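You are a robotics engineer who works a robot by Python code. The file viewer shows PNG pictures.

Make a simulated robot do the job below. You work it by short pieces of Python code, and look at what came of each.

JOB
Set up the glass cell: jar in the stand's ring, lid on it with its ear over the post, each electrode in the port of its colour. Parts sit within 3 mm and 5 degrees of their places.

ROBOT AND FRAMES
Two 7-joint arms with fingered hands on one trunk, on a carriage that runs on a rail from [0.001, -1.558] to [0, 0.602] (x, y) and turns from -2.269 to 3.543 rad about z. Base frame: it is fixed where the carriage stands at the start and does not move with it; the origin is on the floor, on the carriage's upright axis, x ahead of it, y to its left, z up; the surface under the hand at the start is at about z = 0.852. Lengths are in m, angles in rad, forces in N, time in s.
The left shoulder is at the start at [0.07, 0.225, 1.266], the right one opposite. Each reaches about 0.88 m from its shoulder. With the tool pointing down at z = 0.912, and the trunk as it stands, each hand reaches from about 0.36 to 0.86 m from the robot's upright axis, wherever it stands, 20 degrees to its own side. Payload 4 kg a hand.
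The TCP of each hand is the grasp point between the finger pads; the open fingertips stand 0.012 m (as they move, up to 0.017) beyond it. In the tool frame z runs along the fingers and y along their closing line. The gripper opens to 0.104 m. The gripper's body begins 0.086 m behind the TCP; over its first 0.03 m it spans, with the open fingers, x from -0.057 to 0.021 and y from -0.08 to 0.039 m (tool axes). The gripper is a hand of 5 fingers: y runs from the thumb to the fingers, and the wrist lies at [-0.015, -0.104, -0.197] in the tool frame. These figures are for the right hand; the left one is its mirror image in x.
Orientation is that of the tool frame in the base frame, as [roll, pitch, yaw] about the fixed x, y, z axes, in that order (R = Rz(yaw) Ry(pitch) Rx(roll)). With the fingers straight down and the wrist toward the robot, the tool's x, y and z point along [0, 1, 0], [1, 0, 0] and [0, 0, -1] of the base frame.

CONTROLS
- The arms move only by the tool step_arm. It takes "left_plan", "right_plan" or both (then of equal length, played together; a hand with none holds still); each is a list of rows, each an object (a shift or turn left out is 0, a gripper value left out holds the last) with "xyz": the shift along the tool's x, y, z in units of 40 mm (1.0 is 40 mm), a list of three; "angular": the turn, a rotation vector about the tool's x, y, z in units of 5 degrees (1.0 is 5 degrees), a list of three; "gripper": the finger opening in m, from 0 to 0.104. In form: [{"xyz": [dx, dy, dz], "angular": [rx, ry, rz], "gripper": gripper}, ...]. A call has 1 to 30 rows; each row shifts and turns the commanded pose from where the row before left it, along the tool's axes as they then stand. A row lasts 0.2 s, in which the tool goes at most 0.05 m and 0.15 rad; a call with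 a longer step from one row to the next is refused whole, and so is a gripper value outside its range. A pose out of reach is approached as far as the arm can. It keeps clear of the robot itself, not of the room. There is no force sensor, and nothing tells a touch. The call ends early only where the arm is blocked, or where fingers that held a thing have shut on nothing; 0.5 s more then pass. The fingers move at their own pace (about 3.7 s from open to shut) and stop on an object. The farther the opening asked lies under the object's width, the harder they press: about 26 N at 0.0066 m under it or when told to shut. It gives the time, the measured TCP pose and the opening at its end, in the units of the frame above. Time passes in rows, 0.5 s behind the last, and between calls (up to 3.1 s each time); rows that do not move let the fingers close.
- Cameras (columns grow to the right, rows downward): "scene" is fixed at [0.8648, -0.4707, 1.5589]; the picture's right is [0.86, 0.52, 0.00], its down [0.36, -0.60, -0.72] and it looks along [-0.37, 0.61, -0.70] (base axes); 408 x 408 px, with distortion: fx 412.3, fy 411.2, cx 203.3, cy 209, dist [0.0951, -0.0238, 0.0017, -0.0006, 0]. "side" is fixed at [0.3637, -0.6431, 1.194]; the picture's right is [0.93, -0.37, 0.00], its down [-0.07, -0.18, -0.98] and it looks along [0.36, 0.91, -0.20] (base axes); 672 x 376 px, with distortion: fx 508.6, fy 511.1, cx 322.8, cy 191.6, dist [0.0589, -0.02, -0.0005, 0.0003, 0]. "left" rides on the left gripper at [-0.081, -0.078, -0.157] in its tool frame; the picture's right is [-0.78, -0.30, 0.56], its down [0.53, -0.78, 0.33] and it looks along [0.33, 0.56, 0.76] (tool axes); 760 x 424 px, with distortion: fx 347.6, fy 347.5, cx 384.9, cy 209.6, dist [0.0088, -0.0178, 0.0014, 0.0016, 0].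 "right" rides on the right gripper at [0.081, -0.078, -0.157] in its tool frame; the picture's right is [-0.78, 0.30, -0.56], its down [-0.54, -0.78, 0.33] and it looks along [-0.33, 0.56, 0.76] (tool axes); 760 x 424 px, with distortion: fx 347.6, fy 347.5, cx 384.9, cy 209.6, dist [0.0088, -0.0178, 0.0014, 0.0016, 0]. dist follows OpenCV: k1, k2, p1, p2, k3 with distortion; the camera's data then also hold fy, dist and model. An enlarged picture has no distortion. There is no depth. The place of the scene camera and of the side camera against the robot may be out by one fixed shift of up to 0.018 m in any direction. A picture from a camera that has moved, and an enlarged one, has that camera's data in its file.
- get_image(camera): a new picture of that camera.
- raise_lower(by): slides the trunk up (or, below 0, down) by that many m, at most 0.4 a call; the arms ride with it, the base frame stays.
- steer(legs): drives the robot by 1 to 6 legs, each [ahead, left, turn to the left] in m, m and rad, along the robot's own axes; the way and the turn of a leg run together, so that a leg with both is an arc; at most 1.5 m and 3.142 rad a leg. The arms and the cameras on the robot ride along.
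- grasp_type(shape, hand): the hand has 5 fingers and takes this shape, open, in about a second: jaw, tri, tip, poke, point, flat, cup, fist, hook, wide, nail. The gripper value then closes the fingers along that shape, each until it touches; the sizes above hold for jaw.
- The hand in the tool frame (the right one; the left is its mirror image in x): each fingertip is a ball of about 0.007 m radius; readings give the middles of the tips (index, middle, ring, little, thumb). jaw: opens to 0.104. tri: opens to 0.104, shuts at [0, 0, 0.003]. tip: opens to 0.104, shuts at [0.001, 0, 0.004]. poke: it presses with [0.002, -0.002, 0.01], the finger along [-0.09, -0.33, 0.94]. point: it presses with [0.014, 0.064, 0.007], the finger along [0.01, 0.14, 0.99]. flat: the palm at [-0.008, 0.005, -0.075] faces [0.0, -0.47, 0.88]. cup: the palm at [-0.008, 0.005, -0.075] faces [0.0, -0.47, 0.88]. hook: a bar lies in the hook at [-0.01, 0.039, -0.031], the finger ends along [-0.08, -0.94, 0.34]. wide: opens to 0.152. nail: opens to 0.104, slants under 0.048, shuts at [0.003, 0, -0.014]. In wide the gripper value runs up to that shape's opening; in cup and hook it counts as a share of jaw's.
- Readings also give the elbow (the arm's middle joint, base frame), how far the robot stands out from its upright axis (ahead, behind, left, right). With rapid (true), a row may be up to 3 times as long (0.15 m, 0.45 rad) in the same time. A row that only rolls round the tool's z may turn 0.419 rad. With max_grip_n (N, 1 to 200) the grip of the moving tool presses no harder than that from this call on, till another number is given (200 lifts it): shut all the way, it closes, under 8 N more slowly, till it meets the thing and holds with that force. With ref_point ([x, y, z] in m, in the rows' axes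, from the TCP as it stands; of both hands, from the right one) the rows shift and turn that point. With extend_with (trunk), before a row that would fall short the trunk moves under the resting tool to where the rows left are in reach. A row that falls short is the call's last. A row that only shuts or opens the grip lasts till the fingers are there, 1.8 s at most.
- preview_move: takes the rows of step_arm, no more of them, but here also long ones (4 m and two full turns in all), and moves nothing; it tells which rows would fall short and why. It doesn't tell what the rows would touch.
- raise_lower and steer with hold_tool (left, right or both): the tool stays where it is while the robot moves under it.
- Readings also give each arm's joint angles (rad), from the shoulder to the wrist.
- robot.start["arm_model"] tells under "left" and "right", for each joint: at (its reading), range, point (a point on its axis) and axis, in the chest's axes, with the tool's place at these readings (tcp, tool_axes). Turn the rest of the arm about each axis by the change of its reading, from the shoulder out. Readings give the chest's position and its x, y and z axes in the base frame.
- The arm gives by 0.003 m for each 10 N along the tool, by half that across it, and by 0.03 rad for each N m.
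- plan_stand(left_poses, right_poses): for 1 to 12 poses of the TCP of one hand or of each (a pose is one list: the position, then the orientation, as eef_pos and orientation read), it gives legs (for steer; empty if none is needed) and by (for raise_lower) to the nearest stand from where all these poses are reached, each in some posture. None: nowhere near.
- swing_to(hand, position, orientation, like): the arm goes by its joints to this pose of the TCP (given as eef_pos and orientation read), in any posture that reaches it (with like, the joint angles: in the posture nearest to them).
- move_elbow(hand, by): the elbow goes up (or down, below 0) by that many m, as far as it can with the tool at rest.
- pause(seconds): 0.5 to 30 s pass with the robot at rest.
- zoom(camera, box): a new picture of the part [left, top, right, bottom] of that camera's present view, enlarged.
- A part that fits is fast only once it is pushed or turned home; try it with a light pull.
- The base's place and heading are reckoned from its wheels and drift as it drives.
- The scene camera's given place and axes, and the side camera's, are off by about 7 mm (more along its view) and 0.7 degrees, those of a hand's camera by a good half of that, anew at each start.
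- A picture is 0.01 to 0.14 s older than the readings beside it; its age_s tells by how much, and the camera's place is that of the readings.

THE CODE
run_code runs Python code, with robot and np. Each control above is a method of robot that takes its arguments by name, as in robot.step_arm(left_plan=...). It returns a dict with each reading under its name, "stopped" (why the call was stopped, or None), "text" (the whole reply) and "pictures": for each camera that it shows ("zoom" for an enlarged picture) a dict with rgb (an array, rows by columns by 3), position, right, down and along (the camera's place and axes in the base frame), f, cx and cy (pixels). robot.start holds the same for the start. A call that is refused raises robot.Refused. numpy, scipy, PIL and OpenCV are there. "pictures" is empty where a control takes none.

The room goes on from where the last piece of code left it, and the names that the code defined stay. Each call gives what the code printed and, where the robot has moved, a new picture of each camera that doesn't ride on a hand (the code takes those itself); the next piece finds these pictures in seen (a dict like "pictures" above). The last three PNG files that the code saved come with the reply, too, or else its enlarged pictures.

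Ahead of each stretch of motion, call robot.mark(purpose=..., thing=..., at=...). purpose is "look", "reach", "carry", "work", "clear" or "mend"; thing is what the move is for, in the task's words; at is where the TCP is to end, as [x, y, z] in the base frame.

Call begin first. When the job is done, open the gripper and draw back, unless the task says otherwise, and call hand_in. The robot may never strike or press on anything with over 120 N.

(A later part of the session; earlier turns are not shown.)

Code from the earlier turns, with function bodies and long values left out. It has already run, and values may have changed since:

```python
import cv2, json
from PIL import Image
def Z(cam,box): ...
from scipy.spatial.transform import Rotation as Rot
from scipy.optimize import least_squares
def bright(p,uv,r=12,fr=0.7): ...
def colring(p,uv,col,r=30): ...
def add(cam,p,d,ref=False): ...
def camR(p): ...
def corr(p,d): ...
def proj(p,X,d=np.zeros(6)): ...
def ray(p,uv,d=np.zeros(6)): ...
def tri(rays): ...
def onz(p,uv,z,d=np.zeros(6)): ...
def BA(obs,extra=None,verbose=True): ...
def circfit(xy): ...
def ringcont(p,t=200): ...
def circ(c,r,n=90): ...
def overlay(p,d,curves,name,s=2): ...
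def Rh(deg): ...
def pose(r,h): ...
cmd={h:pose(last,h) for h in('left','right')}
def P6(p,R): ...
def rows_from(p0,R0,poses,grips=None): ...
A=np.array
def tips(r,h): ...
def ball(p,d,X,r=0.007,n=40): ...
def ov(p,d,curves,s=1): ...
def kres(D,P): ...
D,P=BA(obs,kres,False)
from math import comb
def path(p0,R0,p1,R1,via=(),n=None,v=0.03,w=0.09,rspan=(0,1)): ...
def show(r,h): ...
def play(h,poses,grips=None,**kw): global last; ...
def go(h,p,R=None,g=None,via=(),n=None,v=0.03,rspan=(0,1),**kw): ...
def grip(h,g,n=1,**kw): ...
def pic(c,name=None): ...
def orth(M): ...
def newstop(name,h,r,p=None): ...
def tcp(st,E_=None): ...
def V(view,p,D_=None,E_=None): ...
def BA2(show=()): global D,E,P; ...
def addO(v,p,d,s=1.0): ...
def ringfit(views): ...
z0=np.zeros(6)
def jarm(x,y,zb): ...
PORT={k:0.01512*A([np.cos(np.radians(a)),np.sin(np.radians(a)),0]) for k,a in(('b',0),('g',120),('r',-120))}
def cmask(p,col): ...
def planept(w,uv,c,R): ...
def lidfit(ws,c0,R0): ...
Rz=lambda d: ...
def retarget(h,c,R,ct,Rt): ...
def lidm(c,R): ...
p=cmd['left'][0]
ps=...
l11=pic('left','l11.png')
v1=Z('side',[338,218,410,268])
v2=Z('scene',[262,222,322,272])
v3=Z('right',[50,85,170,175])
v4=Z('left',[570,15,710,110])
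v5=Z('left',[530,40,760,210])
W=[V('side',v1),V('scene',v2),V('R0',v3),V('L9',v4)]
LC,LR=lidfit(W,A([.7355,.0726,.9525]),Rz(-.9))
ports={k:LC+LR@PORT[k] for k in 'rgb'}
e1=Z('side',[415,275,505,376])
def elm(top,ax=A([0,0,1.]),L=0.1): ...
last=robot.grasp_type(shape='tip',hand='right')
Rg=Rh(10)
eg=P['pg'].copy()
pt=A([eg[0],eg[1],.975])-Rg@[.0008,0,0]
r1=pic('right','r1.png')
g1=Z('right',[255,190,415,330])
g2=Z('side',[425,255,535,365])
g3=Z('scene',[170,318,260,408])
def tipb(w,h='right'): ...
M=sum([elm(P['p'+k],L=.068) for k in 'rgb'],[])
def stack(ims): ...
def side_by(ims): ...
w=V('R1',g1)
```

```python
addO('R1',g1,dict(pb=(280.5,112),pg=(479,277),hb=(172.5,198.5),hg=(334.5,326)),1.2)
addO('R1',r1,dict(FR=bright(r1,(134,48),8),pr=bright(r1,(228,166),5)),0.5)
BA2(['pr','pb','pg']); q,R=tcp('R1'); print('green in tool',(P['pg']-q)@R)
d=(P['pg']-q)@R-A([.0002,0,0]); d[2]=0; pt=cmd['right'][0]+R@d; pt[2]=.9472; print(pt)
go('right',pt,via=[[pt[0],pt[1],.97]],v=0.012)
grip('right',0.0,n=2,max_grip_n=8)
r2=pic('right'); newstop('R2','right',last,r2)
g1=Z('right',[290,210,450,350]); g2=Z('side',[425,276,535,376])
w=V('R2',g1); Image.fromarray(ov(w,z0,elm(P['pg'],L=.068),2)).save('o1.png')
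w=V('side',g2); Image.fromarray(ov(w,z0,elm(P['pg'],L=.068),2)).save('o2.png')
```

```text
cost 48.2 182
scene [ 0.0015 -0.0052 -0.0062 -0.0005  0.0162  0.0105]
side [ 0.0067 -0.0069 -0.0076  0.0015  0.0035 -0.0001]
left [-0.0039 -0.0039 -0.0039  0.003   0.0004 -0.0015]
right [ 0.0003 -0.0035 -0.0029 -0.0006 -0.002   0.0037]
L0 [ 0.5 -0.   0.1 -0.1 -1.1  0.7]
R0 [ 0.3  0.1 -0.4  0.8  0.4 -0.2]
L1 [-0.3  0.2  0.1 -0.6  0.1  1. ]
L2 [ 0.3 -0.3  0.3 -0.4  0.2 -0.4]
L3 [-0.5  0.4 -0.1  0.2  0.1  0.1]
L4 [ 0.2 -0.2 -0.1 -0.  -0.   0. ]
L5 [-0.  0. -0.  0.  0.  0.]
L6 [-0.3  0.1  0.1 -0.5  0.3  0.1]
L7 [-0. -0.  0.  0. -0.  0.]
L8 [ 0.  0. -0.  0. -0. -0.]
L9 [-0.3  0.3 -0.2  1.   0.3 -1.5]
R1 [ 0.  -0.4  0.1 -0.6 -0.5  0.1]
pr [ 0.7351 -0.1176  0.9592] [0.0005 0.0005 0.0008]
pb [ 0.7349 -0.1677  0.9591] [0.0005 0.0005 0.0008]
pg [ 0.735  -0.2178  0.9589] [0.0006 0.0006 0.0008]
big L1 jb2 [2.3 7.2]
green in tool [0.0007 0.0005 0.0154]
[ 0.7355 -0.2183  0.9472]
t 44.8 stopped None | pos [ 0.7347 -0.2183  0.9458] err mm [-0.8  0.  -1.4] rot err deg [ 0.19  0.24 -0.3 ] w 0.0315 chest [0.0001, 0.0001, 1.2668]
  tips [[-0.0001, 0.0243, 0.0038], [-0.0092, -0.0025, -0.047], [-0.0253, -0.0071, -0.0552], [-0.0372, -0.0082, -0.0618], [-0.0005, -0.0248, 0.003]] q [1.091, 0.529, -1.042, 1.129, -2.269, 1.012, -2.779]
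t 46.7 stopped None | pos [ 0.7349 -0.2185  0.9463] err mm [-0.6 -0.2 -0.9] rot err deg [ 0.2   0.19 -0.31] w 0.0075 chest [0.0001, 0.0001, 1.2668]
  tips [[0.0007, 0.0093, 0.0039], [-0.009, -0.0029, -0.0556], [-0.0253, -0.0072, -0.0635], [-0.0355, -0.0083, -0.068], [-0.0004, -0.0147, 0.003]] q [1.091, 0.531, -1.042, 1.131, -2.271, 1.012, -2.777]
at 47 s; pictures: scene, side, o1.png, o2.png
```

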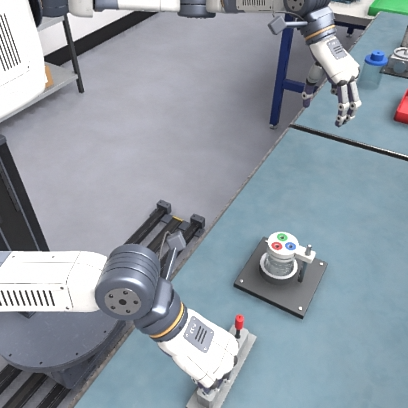

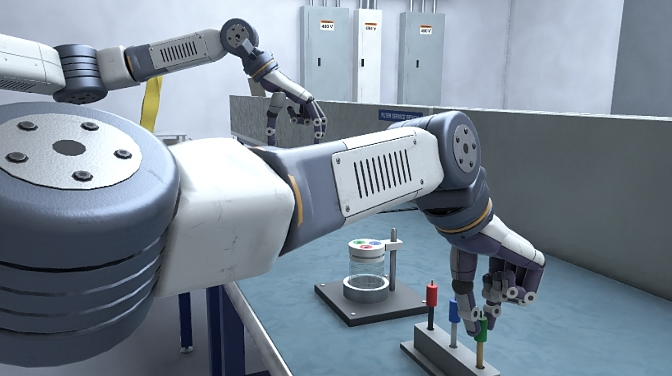

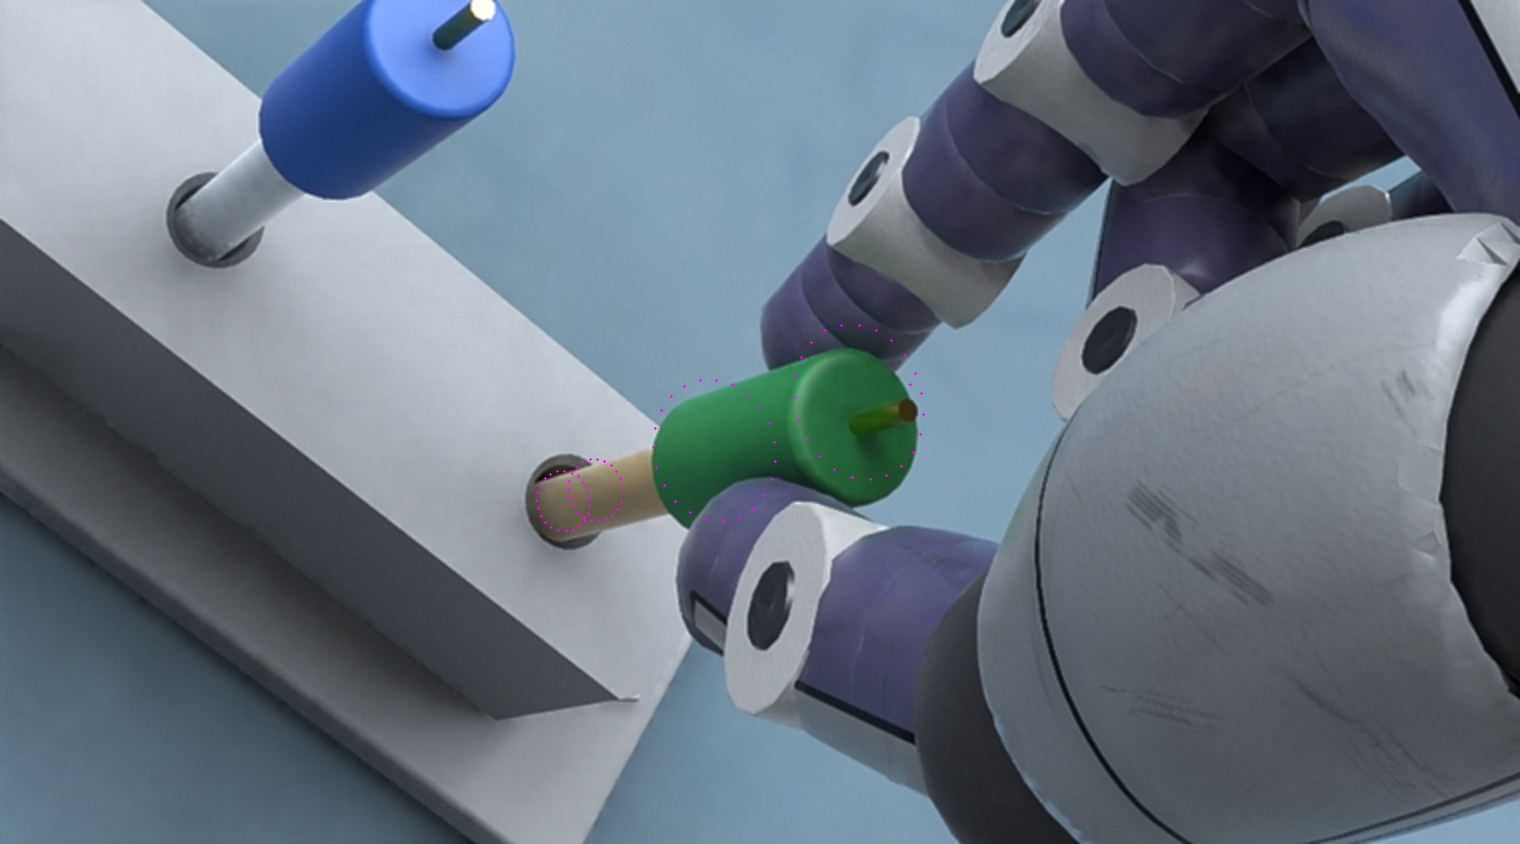

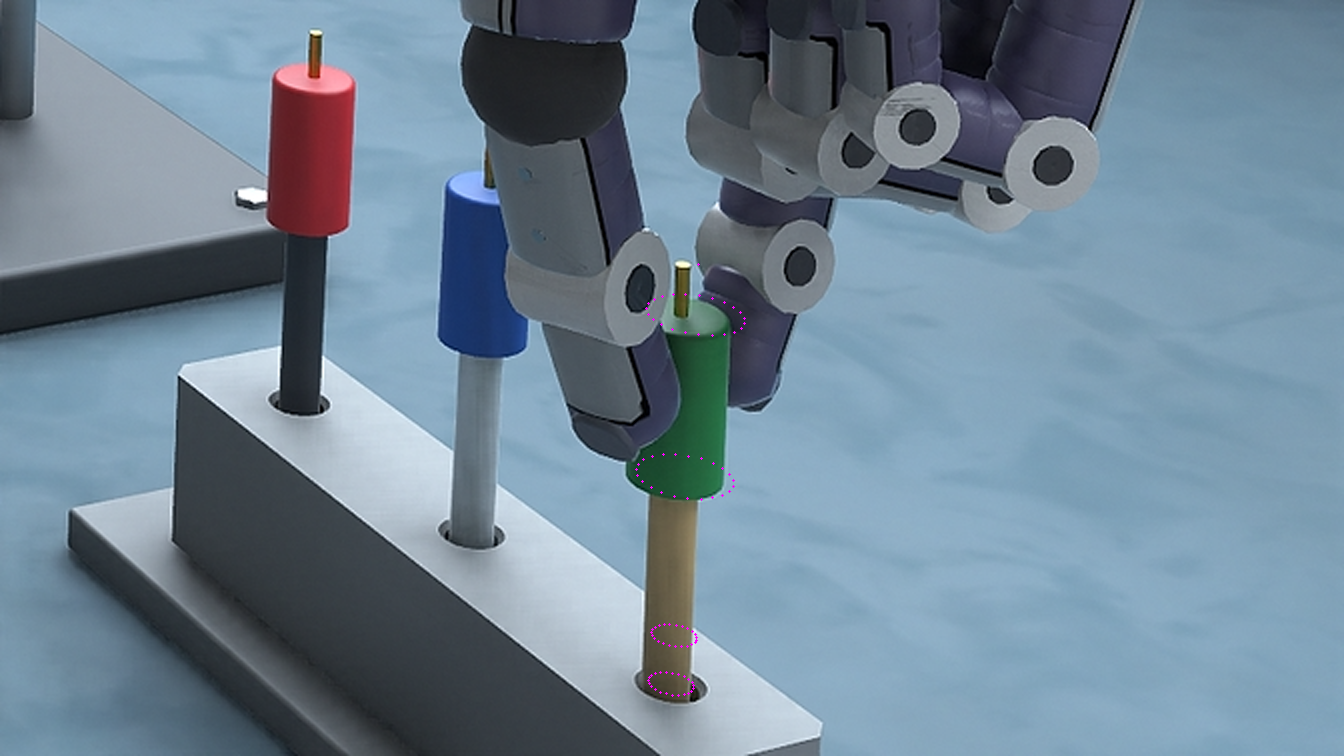

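```python
def carry_e(k,hh,off,zh,others):
    p,R=cmd['right']; Rt=Rh(hh); pt=ports[k]-Rt@A([off[0],off[1],0]); pt[2]=zh
    up=[(p+[0,0,d],R) for d in(.004,.013,.028,.047)]
    p1=up[-1][0]
    C=A([p1,p1+[0,0,.07],[p1[0]-.01,p1[1]+.02,1.09],[pt[0]-.005,pt[1]-.05,1.085],[pt[0],pt[1],1.09],pt]); m=5; t=np.linspace(0,1,400)
    B=sum(comb(m,j)*np.outer(t**j*(1-t)**(m-j),C[j]) for j in range(m+1)); s=np.r_[0,np.cumsum(np.linalg.norm(np.diff(B,axis=0),axis=1))]
    n=int(np.ceil(s[-1]/0.026))+2; vv=np.minimum(1,(np.arange(n)[::-1]+.5)/4.5); ss=np.cumsum(vv)/vv.sum()
    rv=Rot.from_matrix(R.T@Rt).as_rotvec()
    ps=up+[(A([np.interp(e*s[-1],s,B[:,j]) for j in range(3)]),R@Rot.from_rotvec(rv*e).as_matrix()) for e in ss]
    for o in others:
        dxy=np.linalg.norm(B[:,:2]-o[:2],axis=1); dz=np.maximum(B[:,2]-.095-o[2],0); print('clear',np.hypot(dxy,dz).min().round(4))
        assert np.hypot(dxy,dz).min()>0.016
    return ps
ps=carry_e('g',5,(0,-.001),1.058,[P['pb'],P['pr'],P['post']])
robot.mark(purpose='carry',thing='green electrode',at=[float(ports['g'][0]),float(ports['g'][1]),.974])
play('right',ps)
def look_e(name):
    global r3,g1,g2,g3,g4,W
    r3=pic('right'); newstop(name,'right',last,r3)
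    g1=Z('right',[290,240,420,340]); g2=Z('side',[325,170,405,255]); g3=Z('scene',[262,190,322,255]); g4=Z('left',[590,0,730,100])
    W=[V(name,g1),V('side',g2),V('scene',g3),V('L9',g4)]
look_e('R3')
Image.fromarray(stack([side_by([g1['rgb'],g4['rgb']]),side_by([g2['rgb'],g3['rgb']])])).save('o1.png')
```

```text
clear 0.0105
Traceback (most recent call last):
  File "code37", line 15, in <module>
    ps=carry_e('g',5,(0,-.001),1.058,[P['pb'],P['pr'],P['post']])
  File "code37", line 13, in carry_e
    assert np.hypot(dxy,dz).min()>0.016
           ^^^^^^^^^^^^^^^^^^^^^^^^^^^^
AssertionError
at 47 s; pictures: none, as the robot has not moved
```

```python
def carry_e(k,hh,off,zh,others,zc_=1.10):
    p,R=cmd['right']; Rt=Rh(hh) if np.isscalar(hh) else hh; pt=ports[k]-Rt@A([off[0],off[1],0.088]); pt[2]=zh
    up=[(p+[0,0,d],R) for d in(.004,.013,.028,.047)]
    p1=up[-1][0]
    C=A([p1,[p1[0],p1[1],zc_-.02],[p1[0]-.02,p1[1],zc_],[pt[0]-.005,pt[1]-.08,1.075],[pt[0],pt[1],1.085],pt]); m=5; t=np.linspace(0,1,400)
    B=sum(comb(m,j)*np.outer(t**j*(1-t)**(m-j),C[j]) for j in range(m+1)); s=np.r_[0,np.cumsum(np.linalg.norm(np.diff(B,axis=0),axis=1))]
    n=int(np.ceil(s[-1]/0.026))+2; vv=np.minimum(1,(np.arange(n)[::-1]+.5)/4.5); ss=np.cumsum(vv)/vv.sum()
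    rv=Rot.from_matrix(R.T@Rt).as_rotvec()
    ps=up+[(A([np.interp(e*s[-1],s,B[:,j]) for j in range(3)]),R@Rot.from_rotvec(rv*e).as_matrix()) for e in ss]
    for o in others:
        dxy=np.linalg.norm(B[:,:2]-o[:2],axis=1); dz=np.maximum(B[:,2]-.095-o[2],0); print('clear',np.hypot(dxy,dz).min().round(4))
        assert np.hypot(dxy,dz).min()>0.016
    return ps
ps=carry_e('g',5,(0,-.001),1.056,[P['pb'],P['pr'],P['post']])
robot.mark(purpose='carry',thing='green electrode',at=[float(ports['g'][0]),float(ports['g'][1]),.974])
play('right',ps)
def look_e(name):
    global r3,g1,g2,g3,g4,W
    r3=pic('right'); newstop(name,'right',last,r3)
    g1=Z('right',[290,240,420,340]); g2=Z('side',[325,170,405,255]); g3=Z('scene',[262,190,322,255]); g4=Z('left',[590,0,730,100])
    W=[V(name,g1),V('side',g2),V('scene',g3),V('L9',g4)]
look_e('R3')
Image.fromarray(stack([side_by([g1['rgb'],g4['rgb']]),side_by([g2['rgb'],g3['rgb']])])).save('o1.png')
```

```text
clear 0.0212
clear 0.0287
clear 0.0569
t 51.4 stopped None | pos [0.7299 0.0865 1.056 ] err mm [0.9 0.2 0. ] rot err deg [-0.01  0.09 -0.18] w 0.0073 chest [-0.0015, 0.0, 1.2648]
  tips [[0.0008, 0.009, 0.0046], [-0.0074, -0.0013, -0.0584], [-0.0246, -0.0044, -0.0655], [-0.0375, -0.0065, -0.0705], [0.001, -0.0142, 0.0029]] q [1.48, -0.108, -1.405, 0.77, -2.236, 1.18, -2.279]
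at 51 s; pictures: scene, side, o1.png
```

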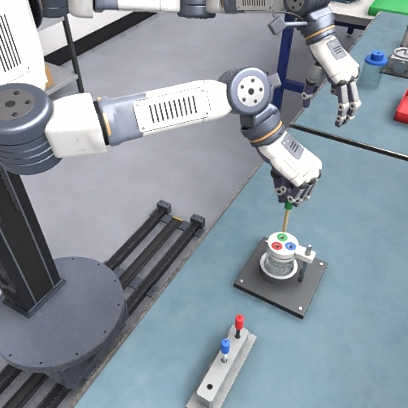

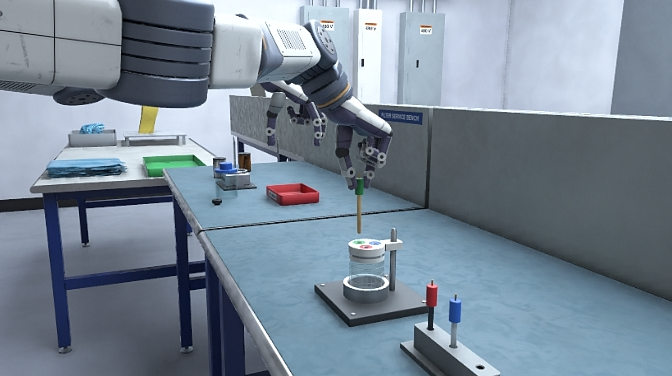

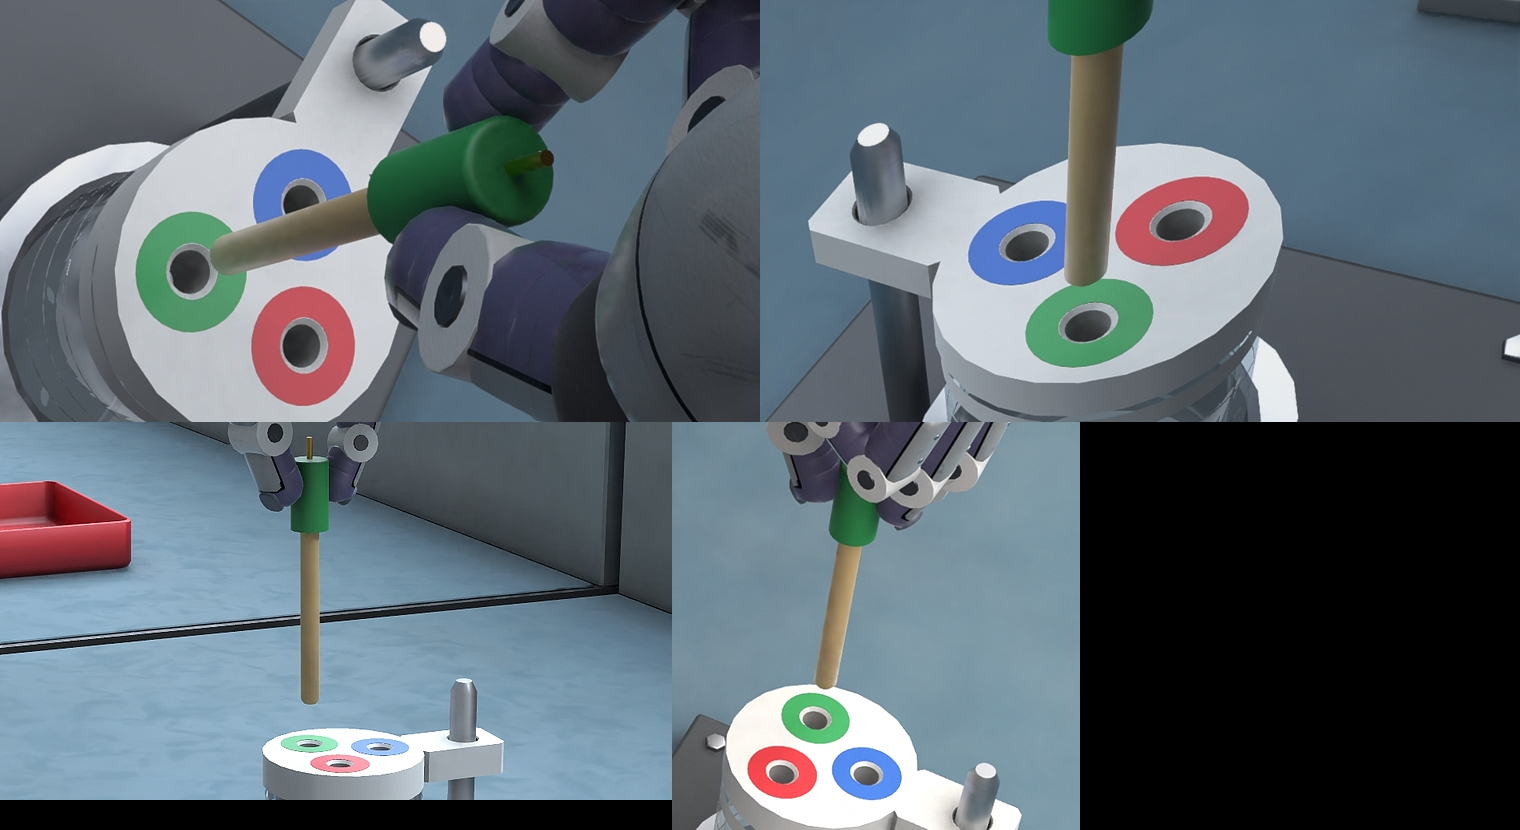

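```python
from scipy.ndimage import map_coordinates, gaussian_filter1d
def align(w,cols='rgb'):
    pts=[]
    for k in cols:
        cs,_=cv2.findContours(cmask(w,k),cv2.RETR_LIST,cv2.CHAIN_APPROX_NONE); cs=[c[:,0] for c in cs if len(c)>25]
        if not cs: continue
        uv=np.vstack(cs).astype(float); rr=np.linalg.norm(planept(w,uv,LC,LR)-PORT[k],axis=1); uv=uv[rr<0.015]
        if len(uv): pts.append((k,uv))
    def res(x):
        out=[]
        for k,uv in pts:
            uv=uv-x; q=planept(w,uv,LC,LR)-PORT[k]; rr=np.linalg.norm(q,axis=1); tr=np.where(rr>0.008,.01068,.00508)
            X=LC+(PORT[k]+q*(tr/rr)[:,None])@LR.T; T=np.cross(LR[:,2],(q/rr[:,None])@LR.T)
            a=proj(w,X); t=proj(w,X+1e-5*T)-a; t/=np.linalg.norm(t,axis=1)[:,None]; out.append((uv-a)[:,0]*t[:,1]-(uv-a)[:,1]*t[:,0])
        return np.concatenate(out)
    x=np.zeros(2)
    for fs in(4,1): x=least_squares(res,x,loss='cauchy',f_scale=fs,diff_step=None).x
    o=dict(w); o['cx']=w['cx']+x[0]; o['cy']=w['cy']+x[1]; print('align',x.round(1),end=' '); return o
def rodfit(ws,z0_,z1_,x0,rad=.0034):
    x=A(x0,float)   # x,y at z0_ ; x,y at z1_
    def pt(x,z): f=(z-z0_)/(z1_-z0_); return np.r_[x[:2]*(1-f)+x[2:]*f,z]
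    for it,sr in enumerate((1.3,0.5)):
        data=[]
        for iw,w in enumerate(ws):
            im=w['rgb'].astype(float); H,Wd=im.shape[:2]
            for z in np.linspace(z0_,z1_,14):
                X=pt(x,z); a=proj(w,X); ax=pt(x,z+1e-3)-X; t=proj(w,X+ax)-a; t/=np.linalg.norm(t); nn=A([t[1],-t[0]])
                sd=np.cross(ax,X-w['position']); sd/=np.linalg.norm(sd); hw=abs((proj(w,X+rad*sd)-a)@nn)
                ss=np.arange(-3*hw,3*hw,.25); uv=a+ss[:,None]*nn
                if uv.min()<3 or uv[:,0].max()>Wd-4 or uv[:,1].max()>H-4: continue
                pr=sum(np.stack([map_coordinates(im[...,c],(uv+j*t)[:,::-1].T,order=1) for c in range(3)],1) for j in(-2,-1,0,1,2))/5
                g=np.linalg.norm(gaussian_filter1d(pr,3,axis=0,order=1),axis=1)
                best=(0,0,0)
                cc=np.arange(-sr*hw,sr*hw,.25)
                for h_ in np.arange(.9*hw,1.1*hw,.25):
                    sc=np.interp(cc-h_,ss,g)*np.interp(cc+h_,ss,g); j=sc.argmax()
                    if sc[j]>best[0]: best=(sc[j],cc[j],h_)
                data.append((iw,*ray(w,a+best[1]*nn),best[2]/hw*rad))
        def res(x):
            p0=pt(x,z0_); ax=pt(x,z1_)-p0; out=[]
            for iw,c,v,_ in data: n=np.cross(ax,v); out.append((p0-c)@n/np.linalg.norm(n)*1e3)
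            return A(out)
        s=least_squares(res,x,loss='soft_l1',f_scale=.2,x_scale=.001); x=s.x
    ids=A([d[0] for d in data]); print('\nres mm',[(int((ids==i).sum()),float(np.median(s.fun[ids==i]).round(2)),float(np.median(np.abs(s.fun[ids==i])).round(2))) for i in set(ids)],'rad',np.median([d[3] for d in data]).round(5))
    p0=pt(x,z0_); ax=pt(x,z1_)-p0; ax/=np.linalg.norm(ax); return p0,ax
def emeasure(k,ws,zlo,zhi,x0=None,cols='rgb'):
    ws=[align(w,cols) for w in ws]
    p0,ax=rodfit(ws,zlo,zhi,np.r_[ports[k][:2],ports[k][:2]] if x0 is None else x0)
    zt=pose(last,'right')[0][2]+.0128; top=p0+ax*(zt-p0[2])/ax[2]; tip=top-ax*.100
    print('tip-port mm',((tip-ports[k])*1e3).round(2),'axis',ax,'tilt',np.degrees(np.arccos(ax[2])).round(2))
    ims=[ov(w,z0,elm(top,ax)+[circ(ports[k],.0051,24)],1) for w in ws]
    Image.fromarray(stack([side_by(ims[0::3]),side_by(ims[1:3])])).save('o1.png')
    return tip,ax
tip,ax=emeasure('g',W,.976,1.022)
```

```text
align [ 5.  -1.1] align [-0.9 -0.3] align [-0.8 -1.4] align [3.5 2.2] 
res mm [(14, 0.02, 0.03), (14, -0.07, 0.07), (14, 0.13, 0.13), (14, 0.07, 0.07)] rad 0.00351
tip-port mm [ 0.38  0.79 16.32] axis [-0.0164  0.0034  0.9999] tilt 0.96
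at 51 s; pictures: o1.png
```

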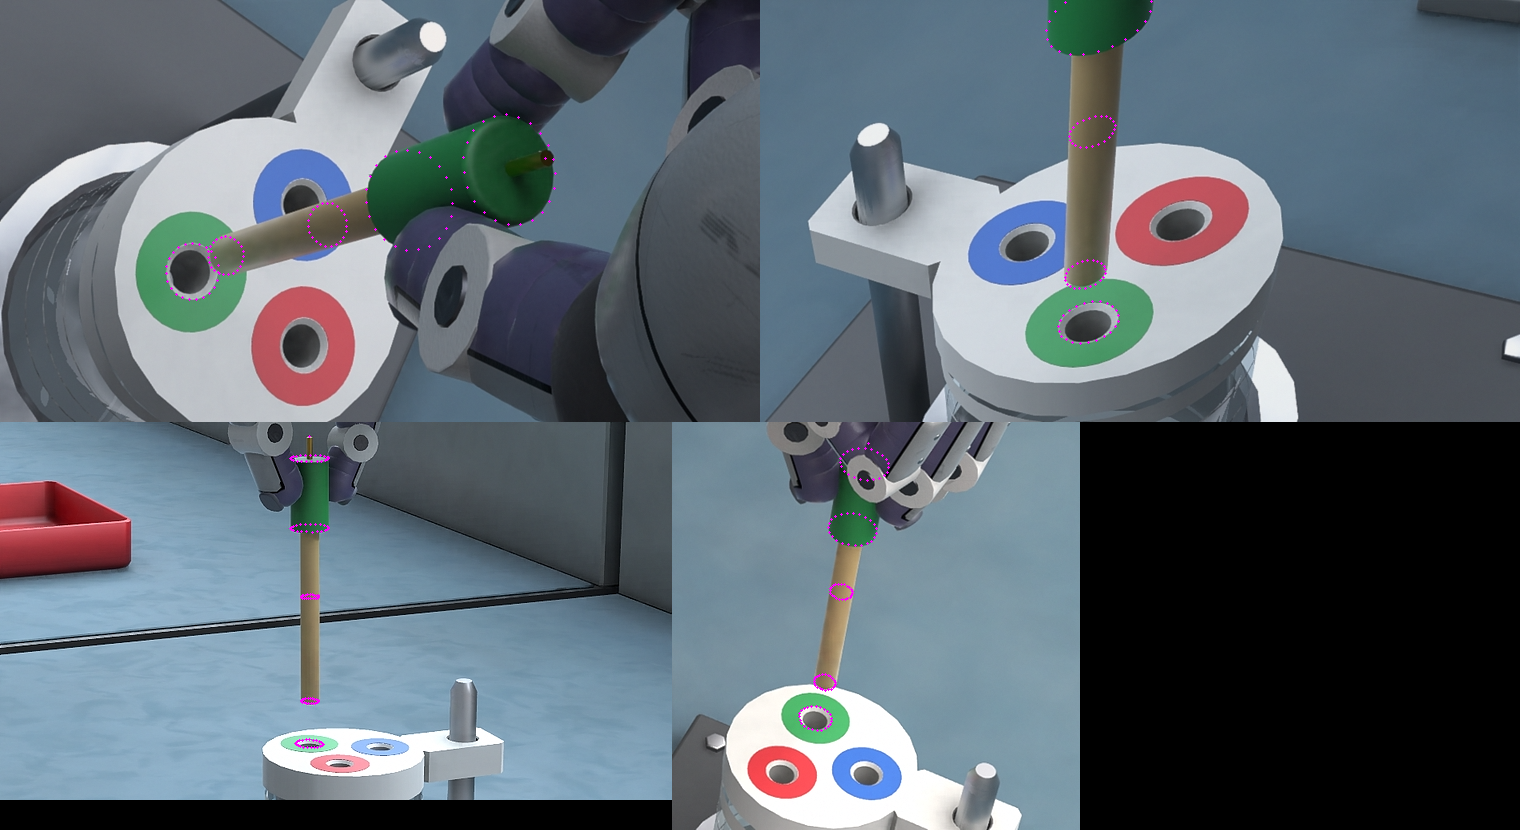

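```python
def start_in(k,tip,ax,depth=.010):
    p,R=cmd['right']; dR=Rot.align_vectors([[0,0,1]],[ax])[0].as_matrix()
    tgt=ports[k]-[0,0,depth]; pt=tgt+dR@(p-tip); Rt=dR@R; rv=Rot.from_matrix(R.T@Rt).as_rotvec()
    n=7; ps=[]
    for i in range(1,n+1):
        u=i/n; e=3*u*u-2*u**3; f=min(1,i/2.0)
        q=p+(pt-p)*A([f,f,e]); ps.append((q,R@Rot.from_rotvec(rv*f).as_matrix()))
    play('right',ps)
start_in('g',tip,ax)
look_e('R4'); tip,ax=emeasure('g',W,.958,.998)
```

```text
t 53.1 stopped None | pos [0.7299 0.0849 1.0299] err mm [-0.2 -0.3  0.2] rot err deg [-0.03 -0.2  -0.06] w 0.0081 chest [-0.0015, 0.0001, 1.2651]
  tips [[0.0022, 0.0087, 0.004], [-0.0074, -0.0013, -0.0584], [-0.0246, -0.0044, -0.0655], [-0.0375, -0.0065, -0.0705], [0.001, -0.0142, 0.0029]] q [1.47, -0.11, -1.482, 0.747, -2.182, 1.122, -2.264]
align [0.7 1.1] align [-0.9 -0.3] align [-0.8 -1.3] align [5.6 1.3] 
res mm [(14, 0.04, 0.04), (14, -0.06, 0.06), (14, 0.14, 0.14), (14, 0.06, 0.08)] rad 0.00351
tip-port mm [-0.63  0.22 -9.78] axis [ 0.0084 -0.011   0.9999] tilt 0.79
at 53 s; pictures: scene, side, o1.png
```

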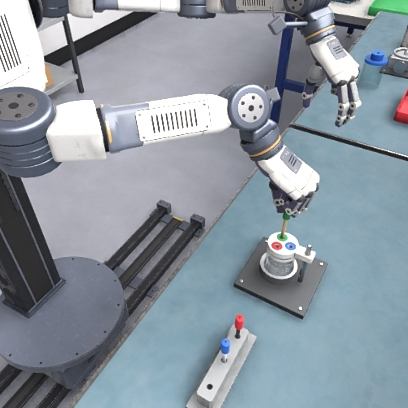

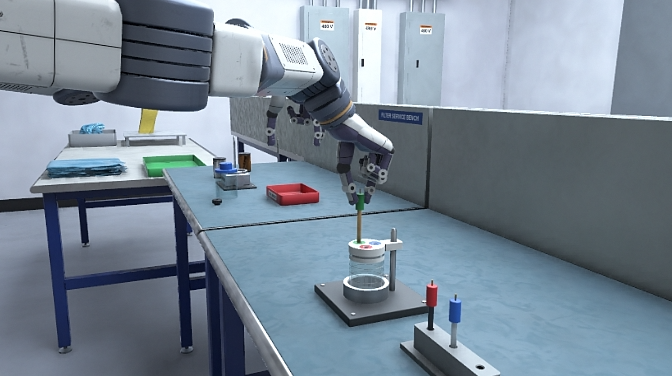

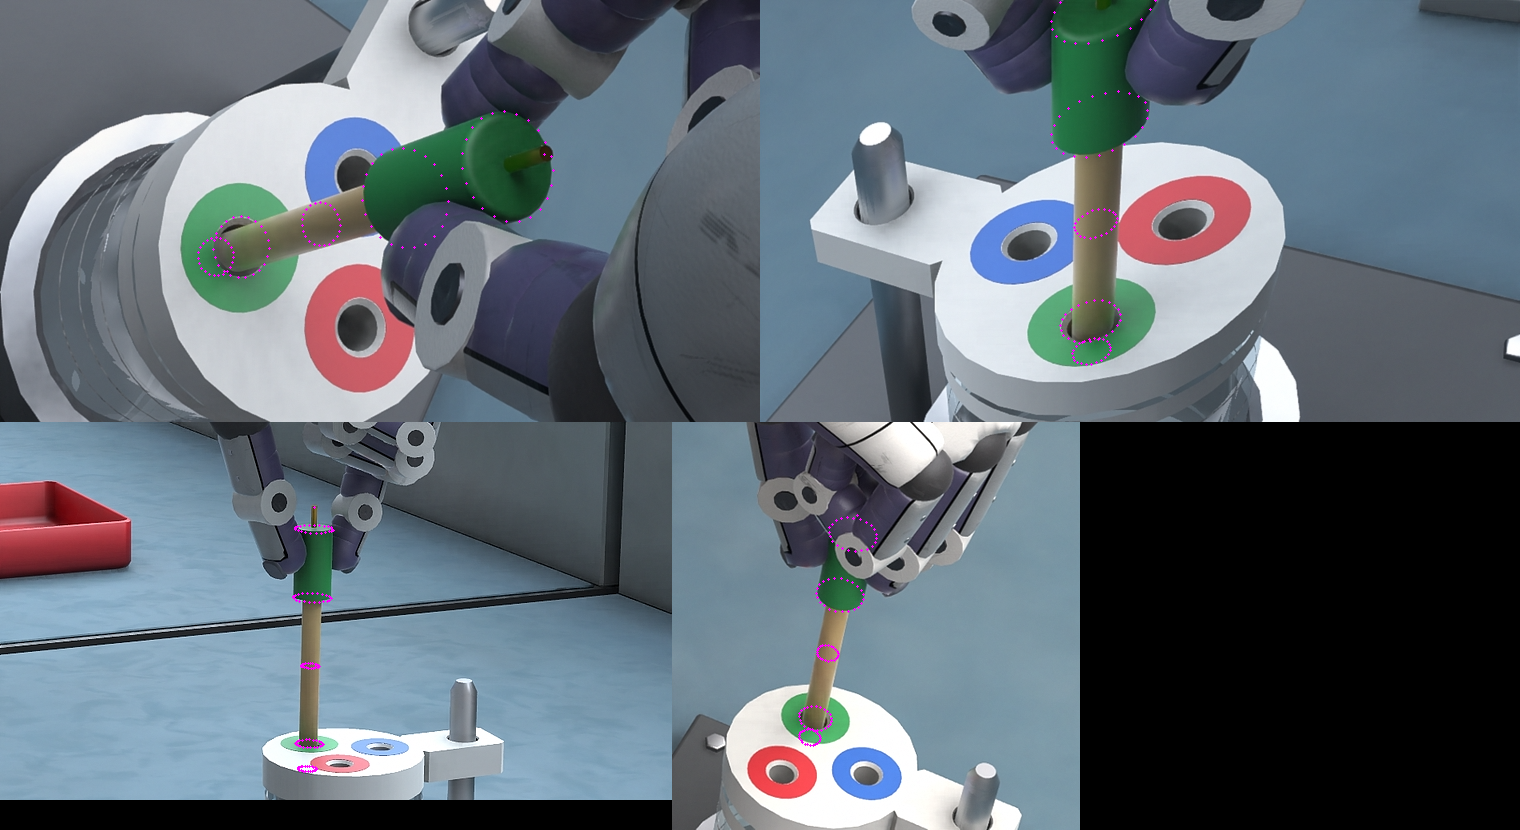

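```python
def seat(k,tip,ax,press=.0012):
    p,R=cmd['right']; cap=tip+ax*.08; d=ports[k]-cap; pt=p+A([d[0],d[1],ports[k][2]-(tip[2]+.066)-press]); print(pt)
    go('right',pt,n=7)
def look_s():
    a=Z('side',[330,205,410,285]); b=Z('left',[580,0,720,100]); c=Z('right',[290,225,440,345]); d=Z('scene',[258,205,322,275])
    Image.fromarray(stack([side_by([c['rgb'],b['rgb']]),side_by([a['rgb'],d['rgb']])])).save('o1.png')
seat('g',tip,ax); look_s()
```

```text
[0.73   0.0859 0.9722]
t 54.9 stopped None | pos [0.7304 0.0853 0.9734] err mm [ 0.4 -0.6  1.2] rot err deg [-0.09 -0.2  -0.06] w 0.008 chest [0.0006, -0.0009, 1.2655]
  tips [[0.0022, 0.0087, 0.004], [-0.0074, -0.0013, -0.0584], [-0.0246, -0.0044, -0.0655], [-0.0375, -0.0065, -0.0705], [0.001, -0.0142, 0.0029]] q [1.388, -0.143, -1.527, 0.668, -2.215, 1.023, -2.253]
at 55 s; pictures: scene, side, o1.png
```

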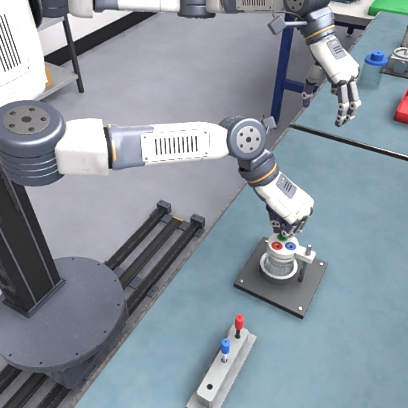

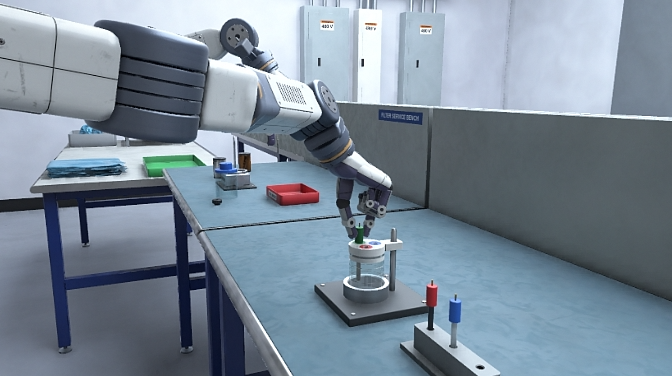

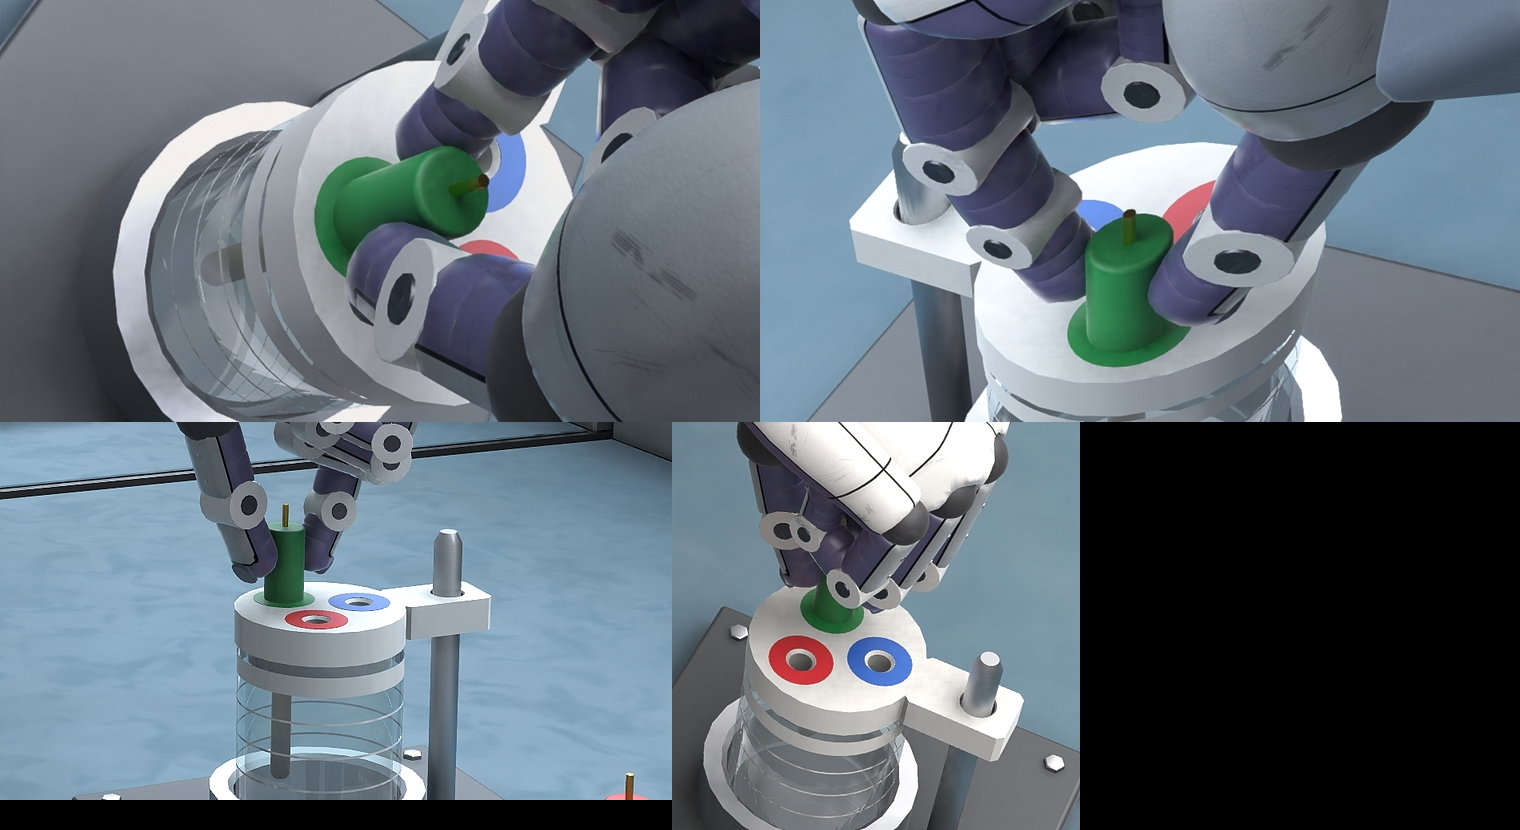

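```python
def release_and_reach(kfrom,kto,hh,gopen):
    nm=dict(r='red',g='green',b='blue'); p=cmd['right'][0]
    robot.mark(purpose='clear',thing=nm[kfrom]+' electrode',at=[float(p[0]),float(p[1]),1.015])
    grip('right',gopen)
    Rg=Rh(hh); e=P['p'+kto]; pt=A([e[0],e[1],.976])-Rg@[.0006,-.0022,0]
    robot.mark(purpose='reach',thing=nm[kto]+' electrode',at=[float(pt[0]),float(pt[1]),.948])
    ps=path(*cmd['right'],pt,Rg,via=[[p[0],p[1],1.01],[p[0],p[1],1.03],[p[0],p[1],1.05],[pt[0],pt[1]+.03,1.04],[pt[0],pt[1],1.03]],v=0.03,rspan=(0.2,0.9))
    assert all(q[2]>1.003 or np.hypot(*(q-p)[:2])<0.002 or np.hypot(*(q-p)[:2])>0.12 for q,_ in ps)
    play('right',ps,[gopen if i<5 else 0.032 for i in range(len(ps))])
def look_pick(k,name):
    global r1
    r1=pic('right'); newstop(name,'right',last,r1)
    a=Z('right',[290,210,450,350]); b=Z('side',[400,245,510,355]); M=elm(P['p'+k],L=.068)
    Image.fromarray(side_by([ov(w,z0,M+tipb(w),1) for w in(V(name,a),V('side',b))])).save('o1.png')
    q,R=tcp(name); print('in tool',(P['p'+k]-q)@R); return a,b
release_and_reach('g','b',10,0.030)
a,b=look_pick('b','R5')
```

```text
t 56.2 stopped None | pos [0.731  0.0855 0.9722] err mm [ 1.  -0.4 -0. ] rot err deg [-0.03 -0.14 -0.  ] w 0.0302 chest [0.0012, 0.0002, 1.2655]
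  tips [[-0.0002, 0.023, 0.0043], [-0.0077, -0.0045, -0.0488], [-0.0249, -0.0061, -0.0568], [-0.0371, -0.0085, -0.0643], [0.0007, -0.0232, 0.0029]] q [1.386, -0.141, -1.527, 0.67, -2.217, 1.023, -2.251]
t 60.0 stopped None | pos [ 0.738  -0.1673  0.975 ] err mm [ 0.8  0.6 -1. ] rot err deg [ 0.04  0.1  -0.02] w 0.0306 chest [0.0011, 0.0001, 1.2652]
  tips [[-0.0002, 0.023, 0.0043], [-0.0082, -0.0035, -0.0466], [-0.025, -0.0066, -0.0565], [-0.0367, -0.0083, -0.0621], [0.0004, -0.0241, 0.0028]] q [1.356, 0.511, -1.47, 1.152, -2.082, 0.927, -2.552]
in tool [-0.     -0.0027  0.016 ]
at 60 s; pictures: scene, side, o1.png
```

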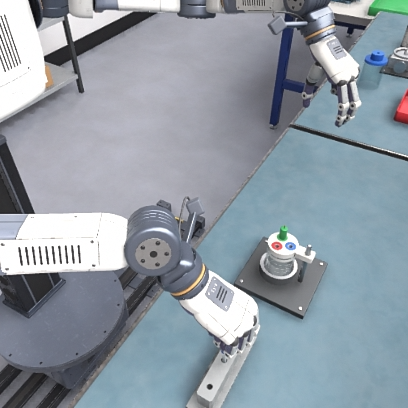

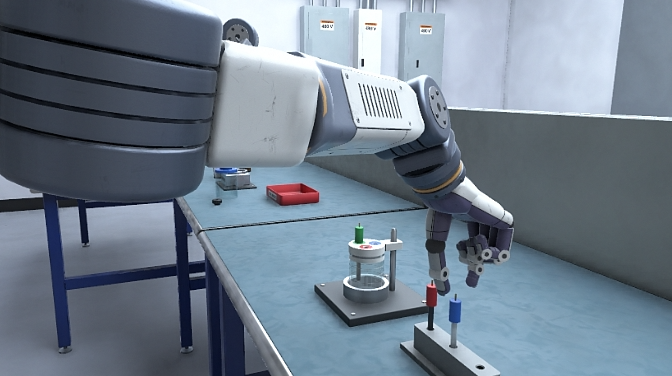

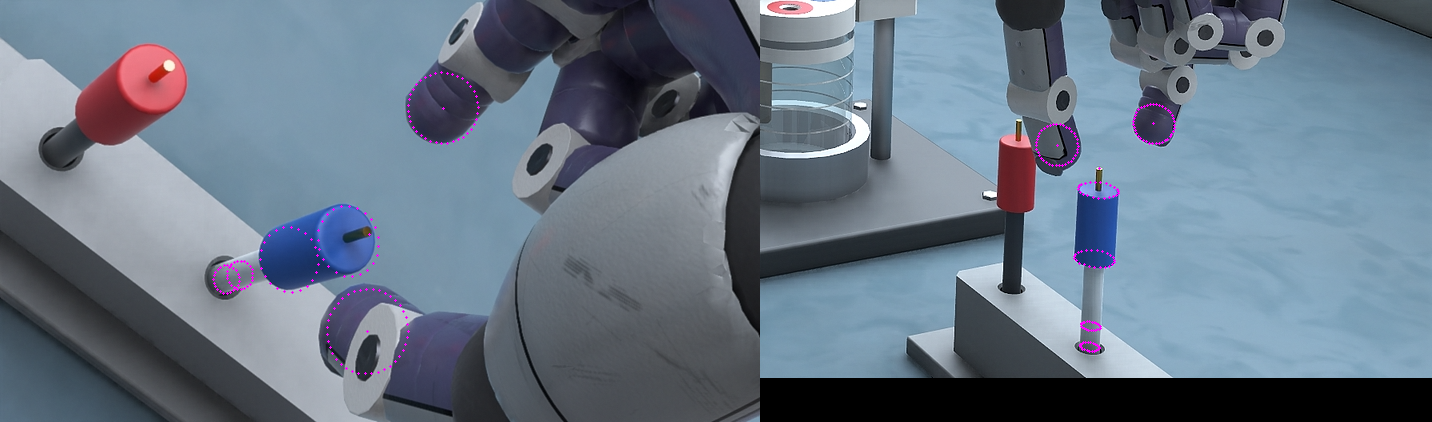

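```python
p=cmd['right'][0]
go('right',[p[0],p[1],.9487],v=0.012)
grip('right',0.0,n=2,max_grip_n=8)
a,b=look_pick('b','R6')
ps=carry_e('b',25,(.0007,-.0022),1.052,[P['pr'],P['post'],ports['g']+[0,0,.034]])
print(robot.preview_move(right_plan=rows_from(*cmd['right'],ps+[(ps[-1][0]-[0,0,.08],ps[-1][1])]))['text'].split('\n')[0])
```

```text
t 61.3 stopped None | pos [ 0.7358 -0.1689  0.9472] err mm [-1.4 -1.  -1.5] rot err deg [ 0.04  0.1  -0.02] w 0.0306 chest [0.0011, 0.0003, 1.2652]
  tips [[-0.0002, 0.023, 0.0043], [-0.0082, -0.0035, -0.0466], [-0.025, -0.0066, -0.0565], [-0.0367, -0.0083, -0.0621], [0.0004, -0.0241, 0.0028]] q [1.316, 0.503, -1.482, 1.126, -2.105, 0.88, -2.545]
t 63.3 stopped None | pos [ 0.7358 -0.1691  0.9472] err mm [-1.4 -1.2 -1.5] rot err deg [ 0.04  0.1  -0.02] w 0.0076 chest [0.0012, 0.0002, 1.2652]
  tips [[0.0012, 0.0082, 0.0047], [-0.0077, -0.0031, -0.0555], [-0.0249, -0.0074, -0.0614], [-0.0366, -0.0073, -0.0684], [-0.0007, -0.0144, 0.0029]] q [1.316, 0.503, -1.482, 1.126, -2.105, 0.88, -2.545]
in tool [ 0.0016 -0.0007 -0.0121]
clear 0.0233
clear 0.0325
clear 0.028
every row is in reach
at 63 s; pictures: scene, side, o1.png
```

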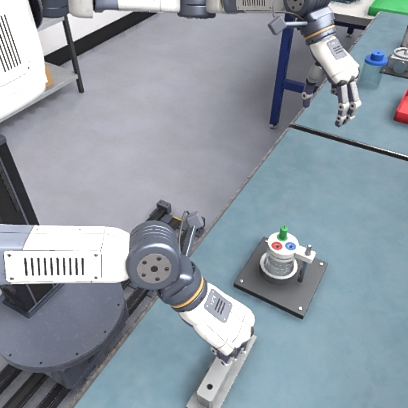

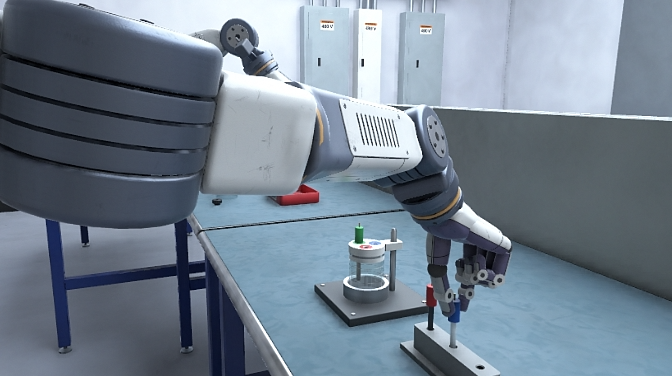

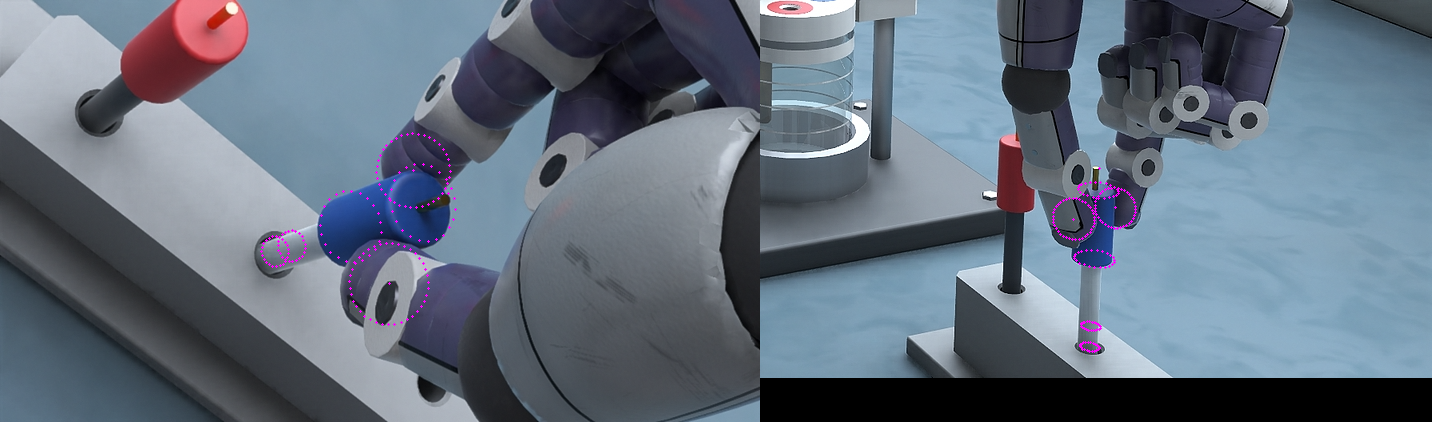

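```python
ps=carry_e('b',25,(.0016,-.0008),1.053,[P['pr'],P['post'],ports['g']+[0,0,.034]])
robot.mark(purpose='carry',thing='blue electrode',at=[float(ports['b'][0]),float(ports['b'][1]),.974])
play('right',ps)
look_e('R7'); tip,ax=emeasure('b',W,.974,1.018,cols='rb')
```

```text
clear 0.0234
clear 0.0334
clear 0.028
t 67.3 stopped None | pos [0.751  0.0713 1.0521] err mm [-0.9 -0.4 -0.9] rot err deg [ 0.09  0.08 -0.29] w 0.0076 chest [0.0, 0.0002, 1.2673]
  tips [[0.0012, 0.0082, 0.0047], [-0.0076, -0.002, -0.0581], [-0.0251, -0.0053, -0.0649], [-0.0366, -0.0055, -0.0703], [0.0001, -0.0149, 0.0032]] q [1.51, -0.079, -1.475, 0.63, -1.885, 0.963, -2.805]
align [-0.1  7.6] align [-0.8 -0.3] align [-0.7 -1.3] align [4.7 1.7] 
res mm [(14, 0.14, 0.21), (14, 0.0, 0.05), (14, 0.03, 0.12), (14, -0.04, 0.04)] rad 0.00346
tip-port mm [-1.15  0.68 12.37] axis [-0.0015 -0.005   1.    ] tilt 0.3
at 67 s; pictures: scene, side, o1.png
```

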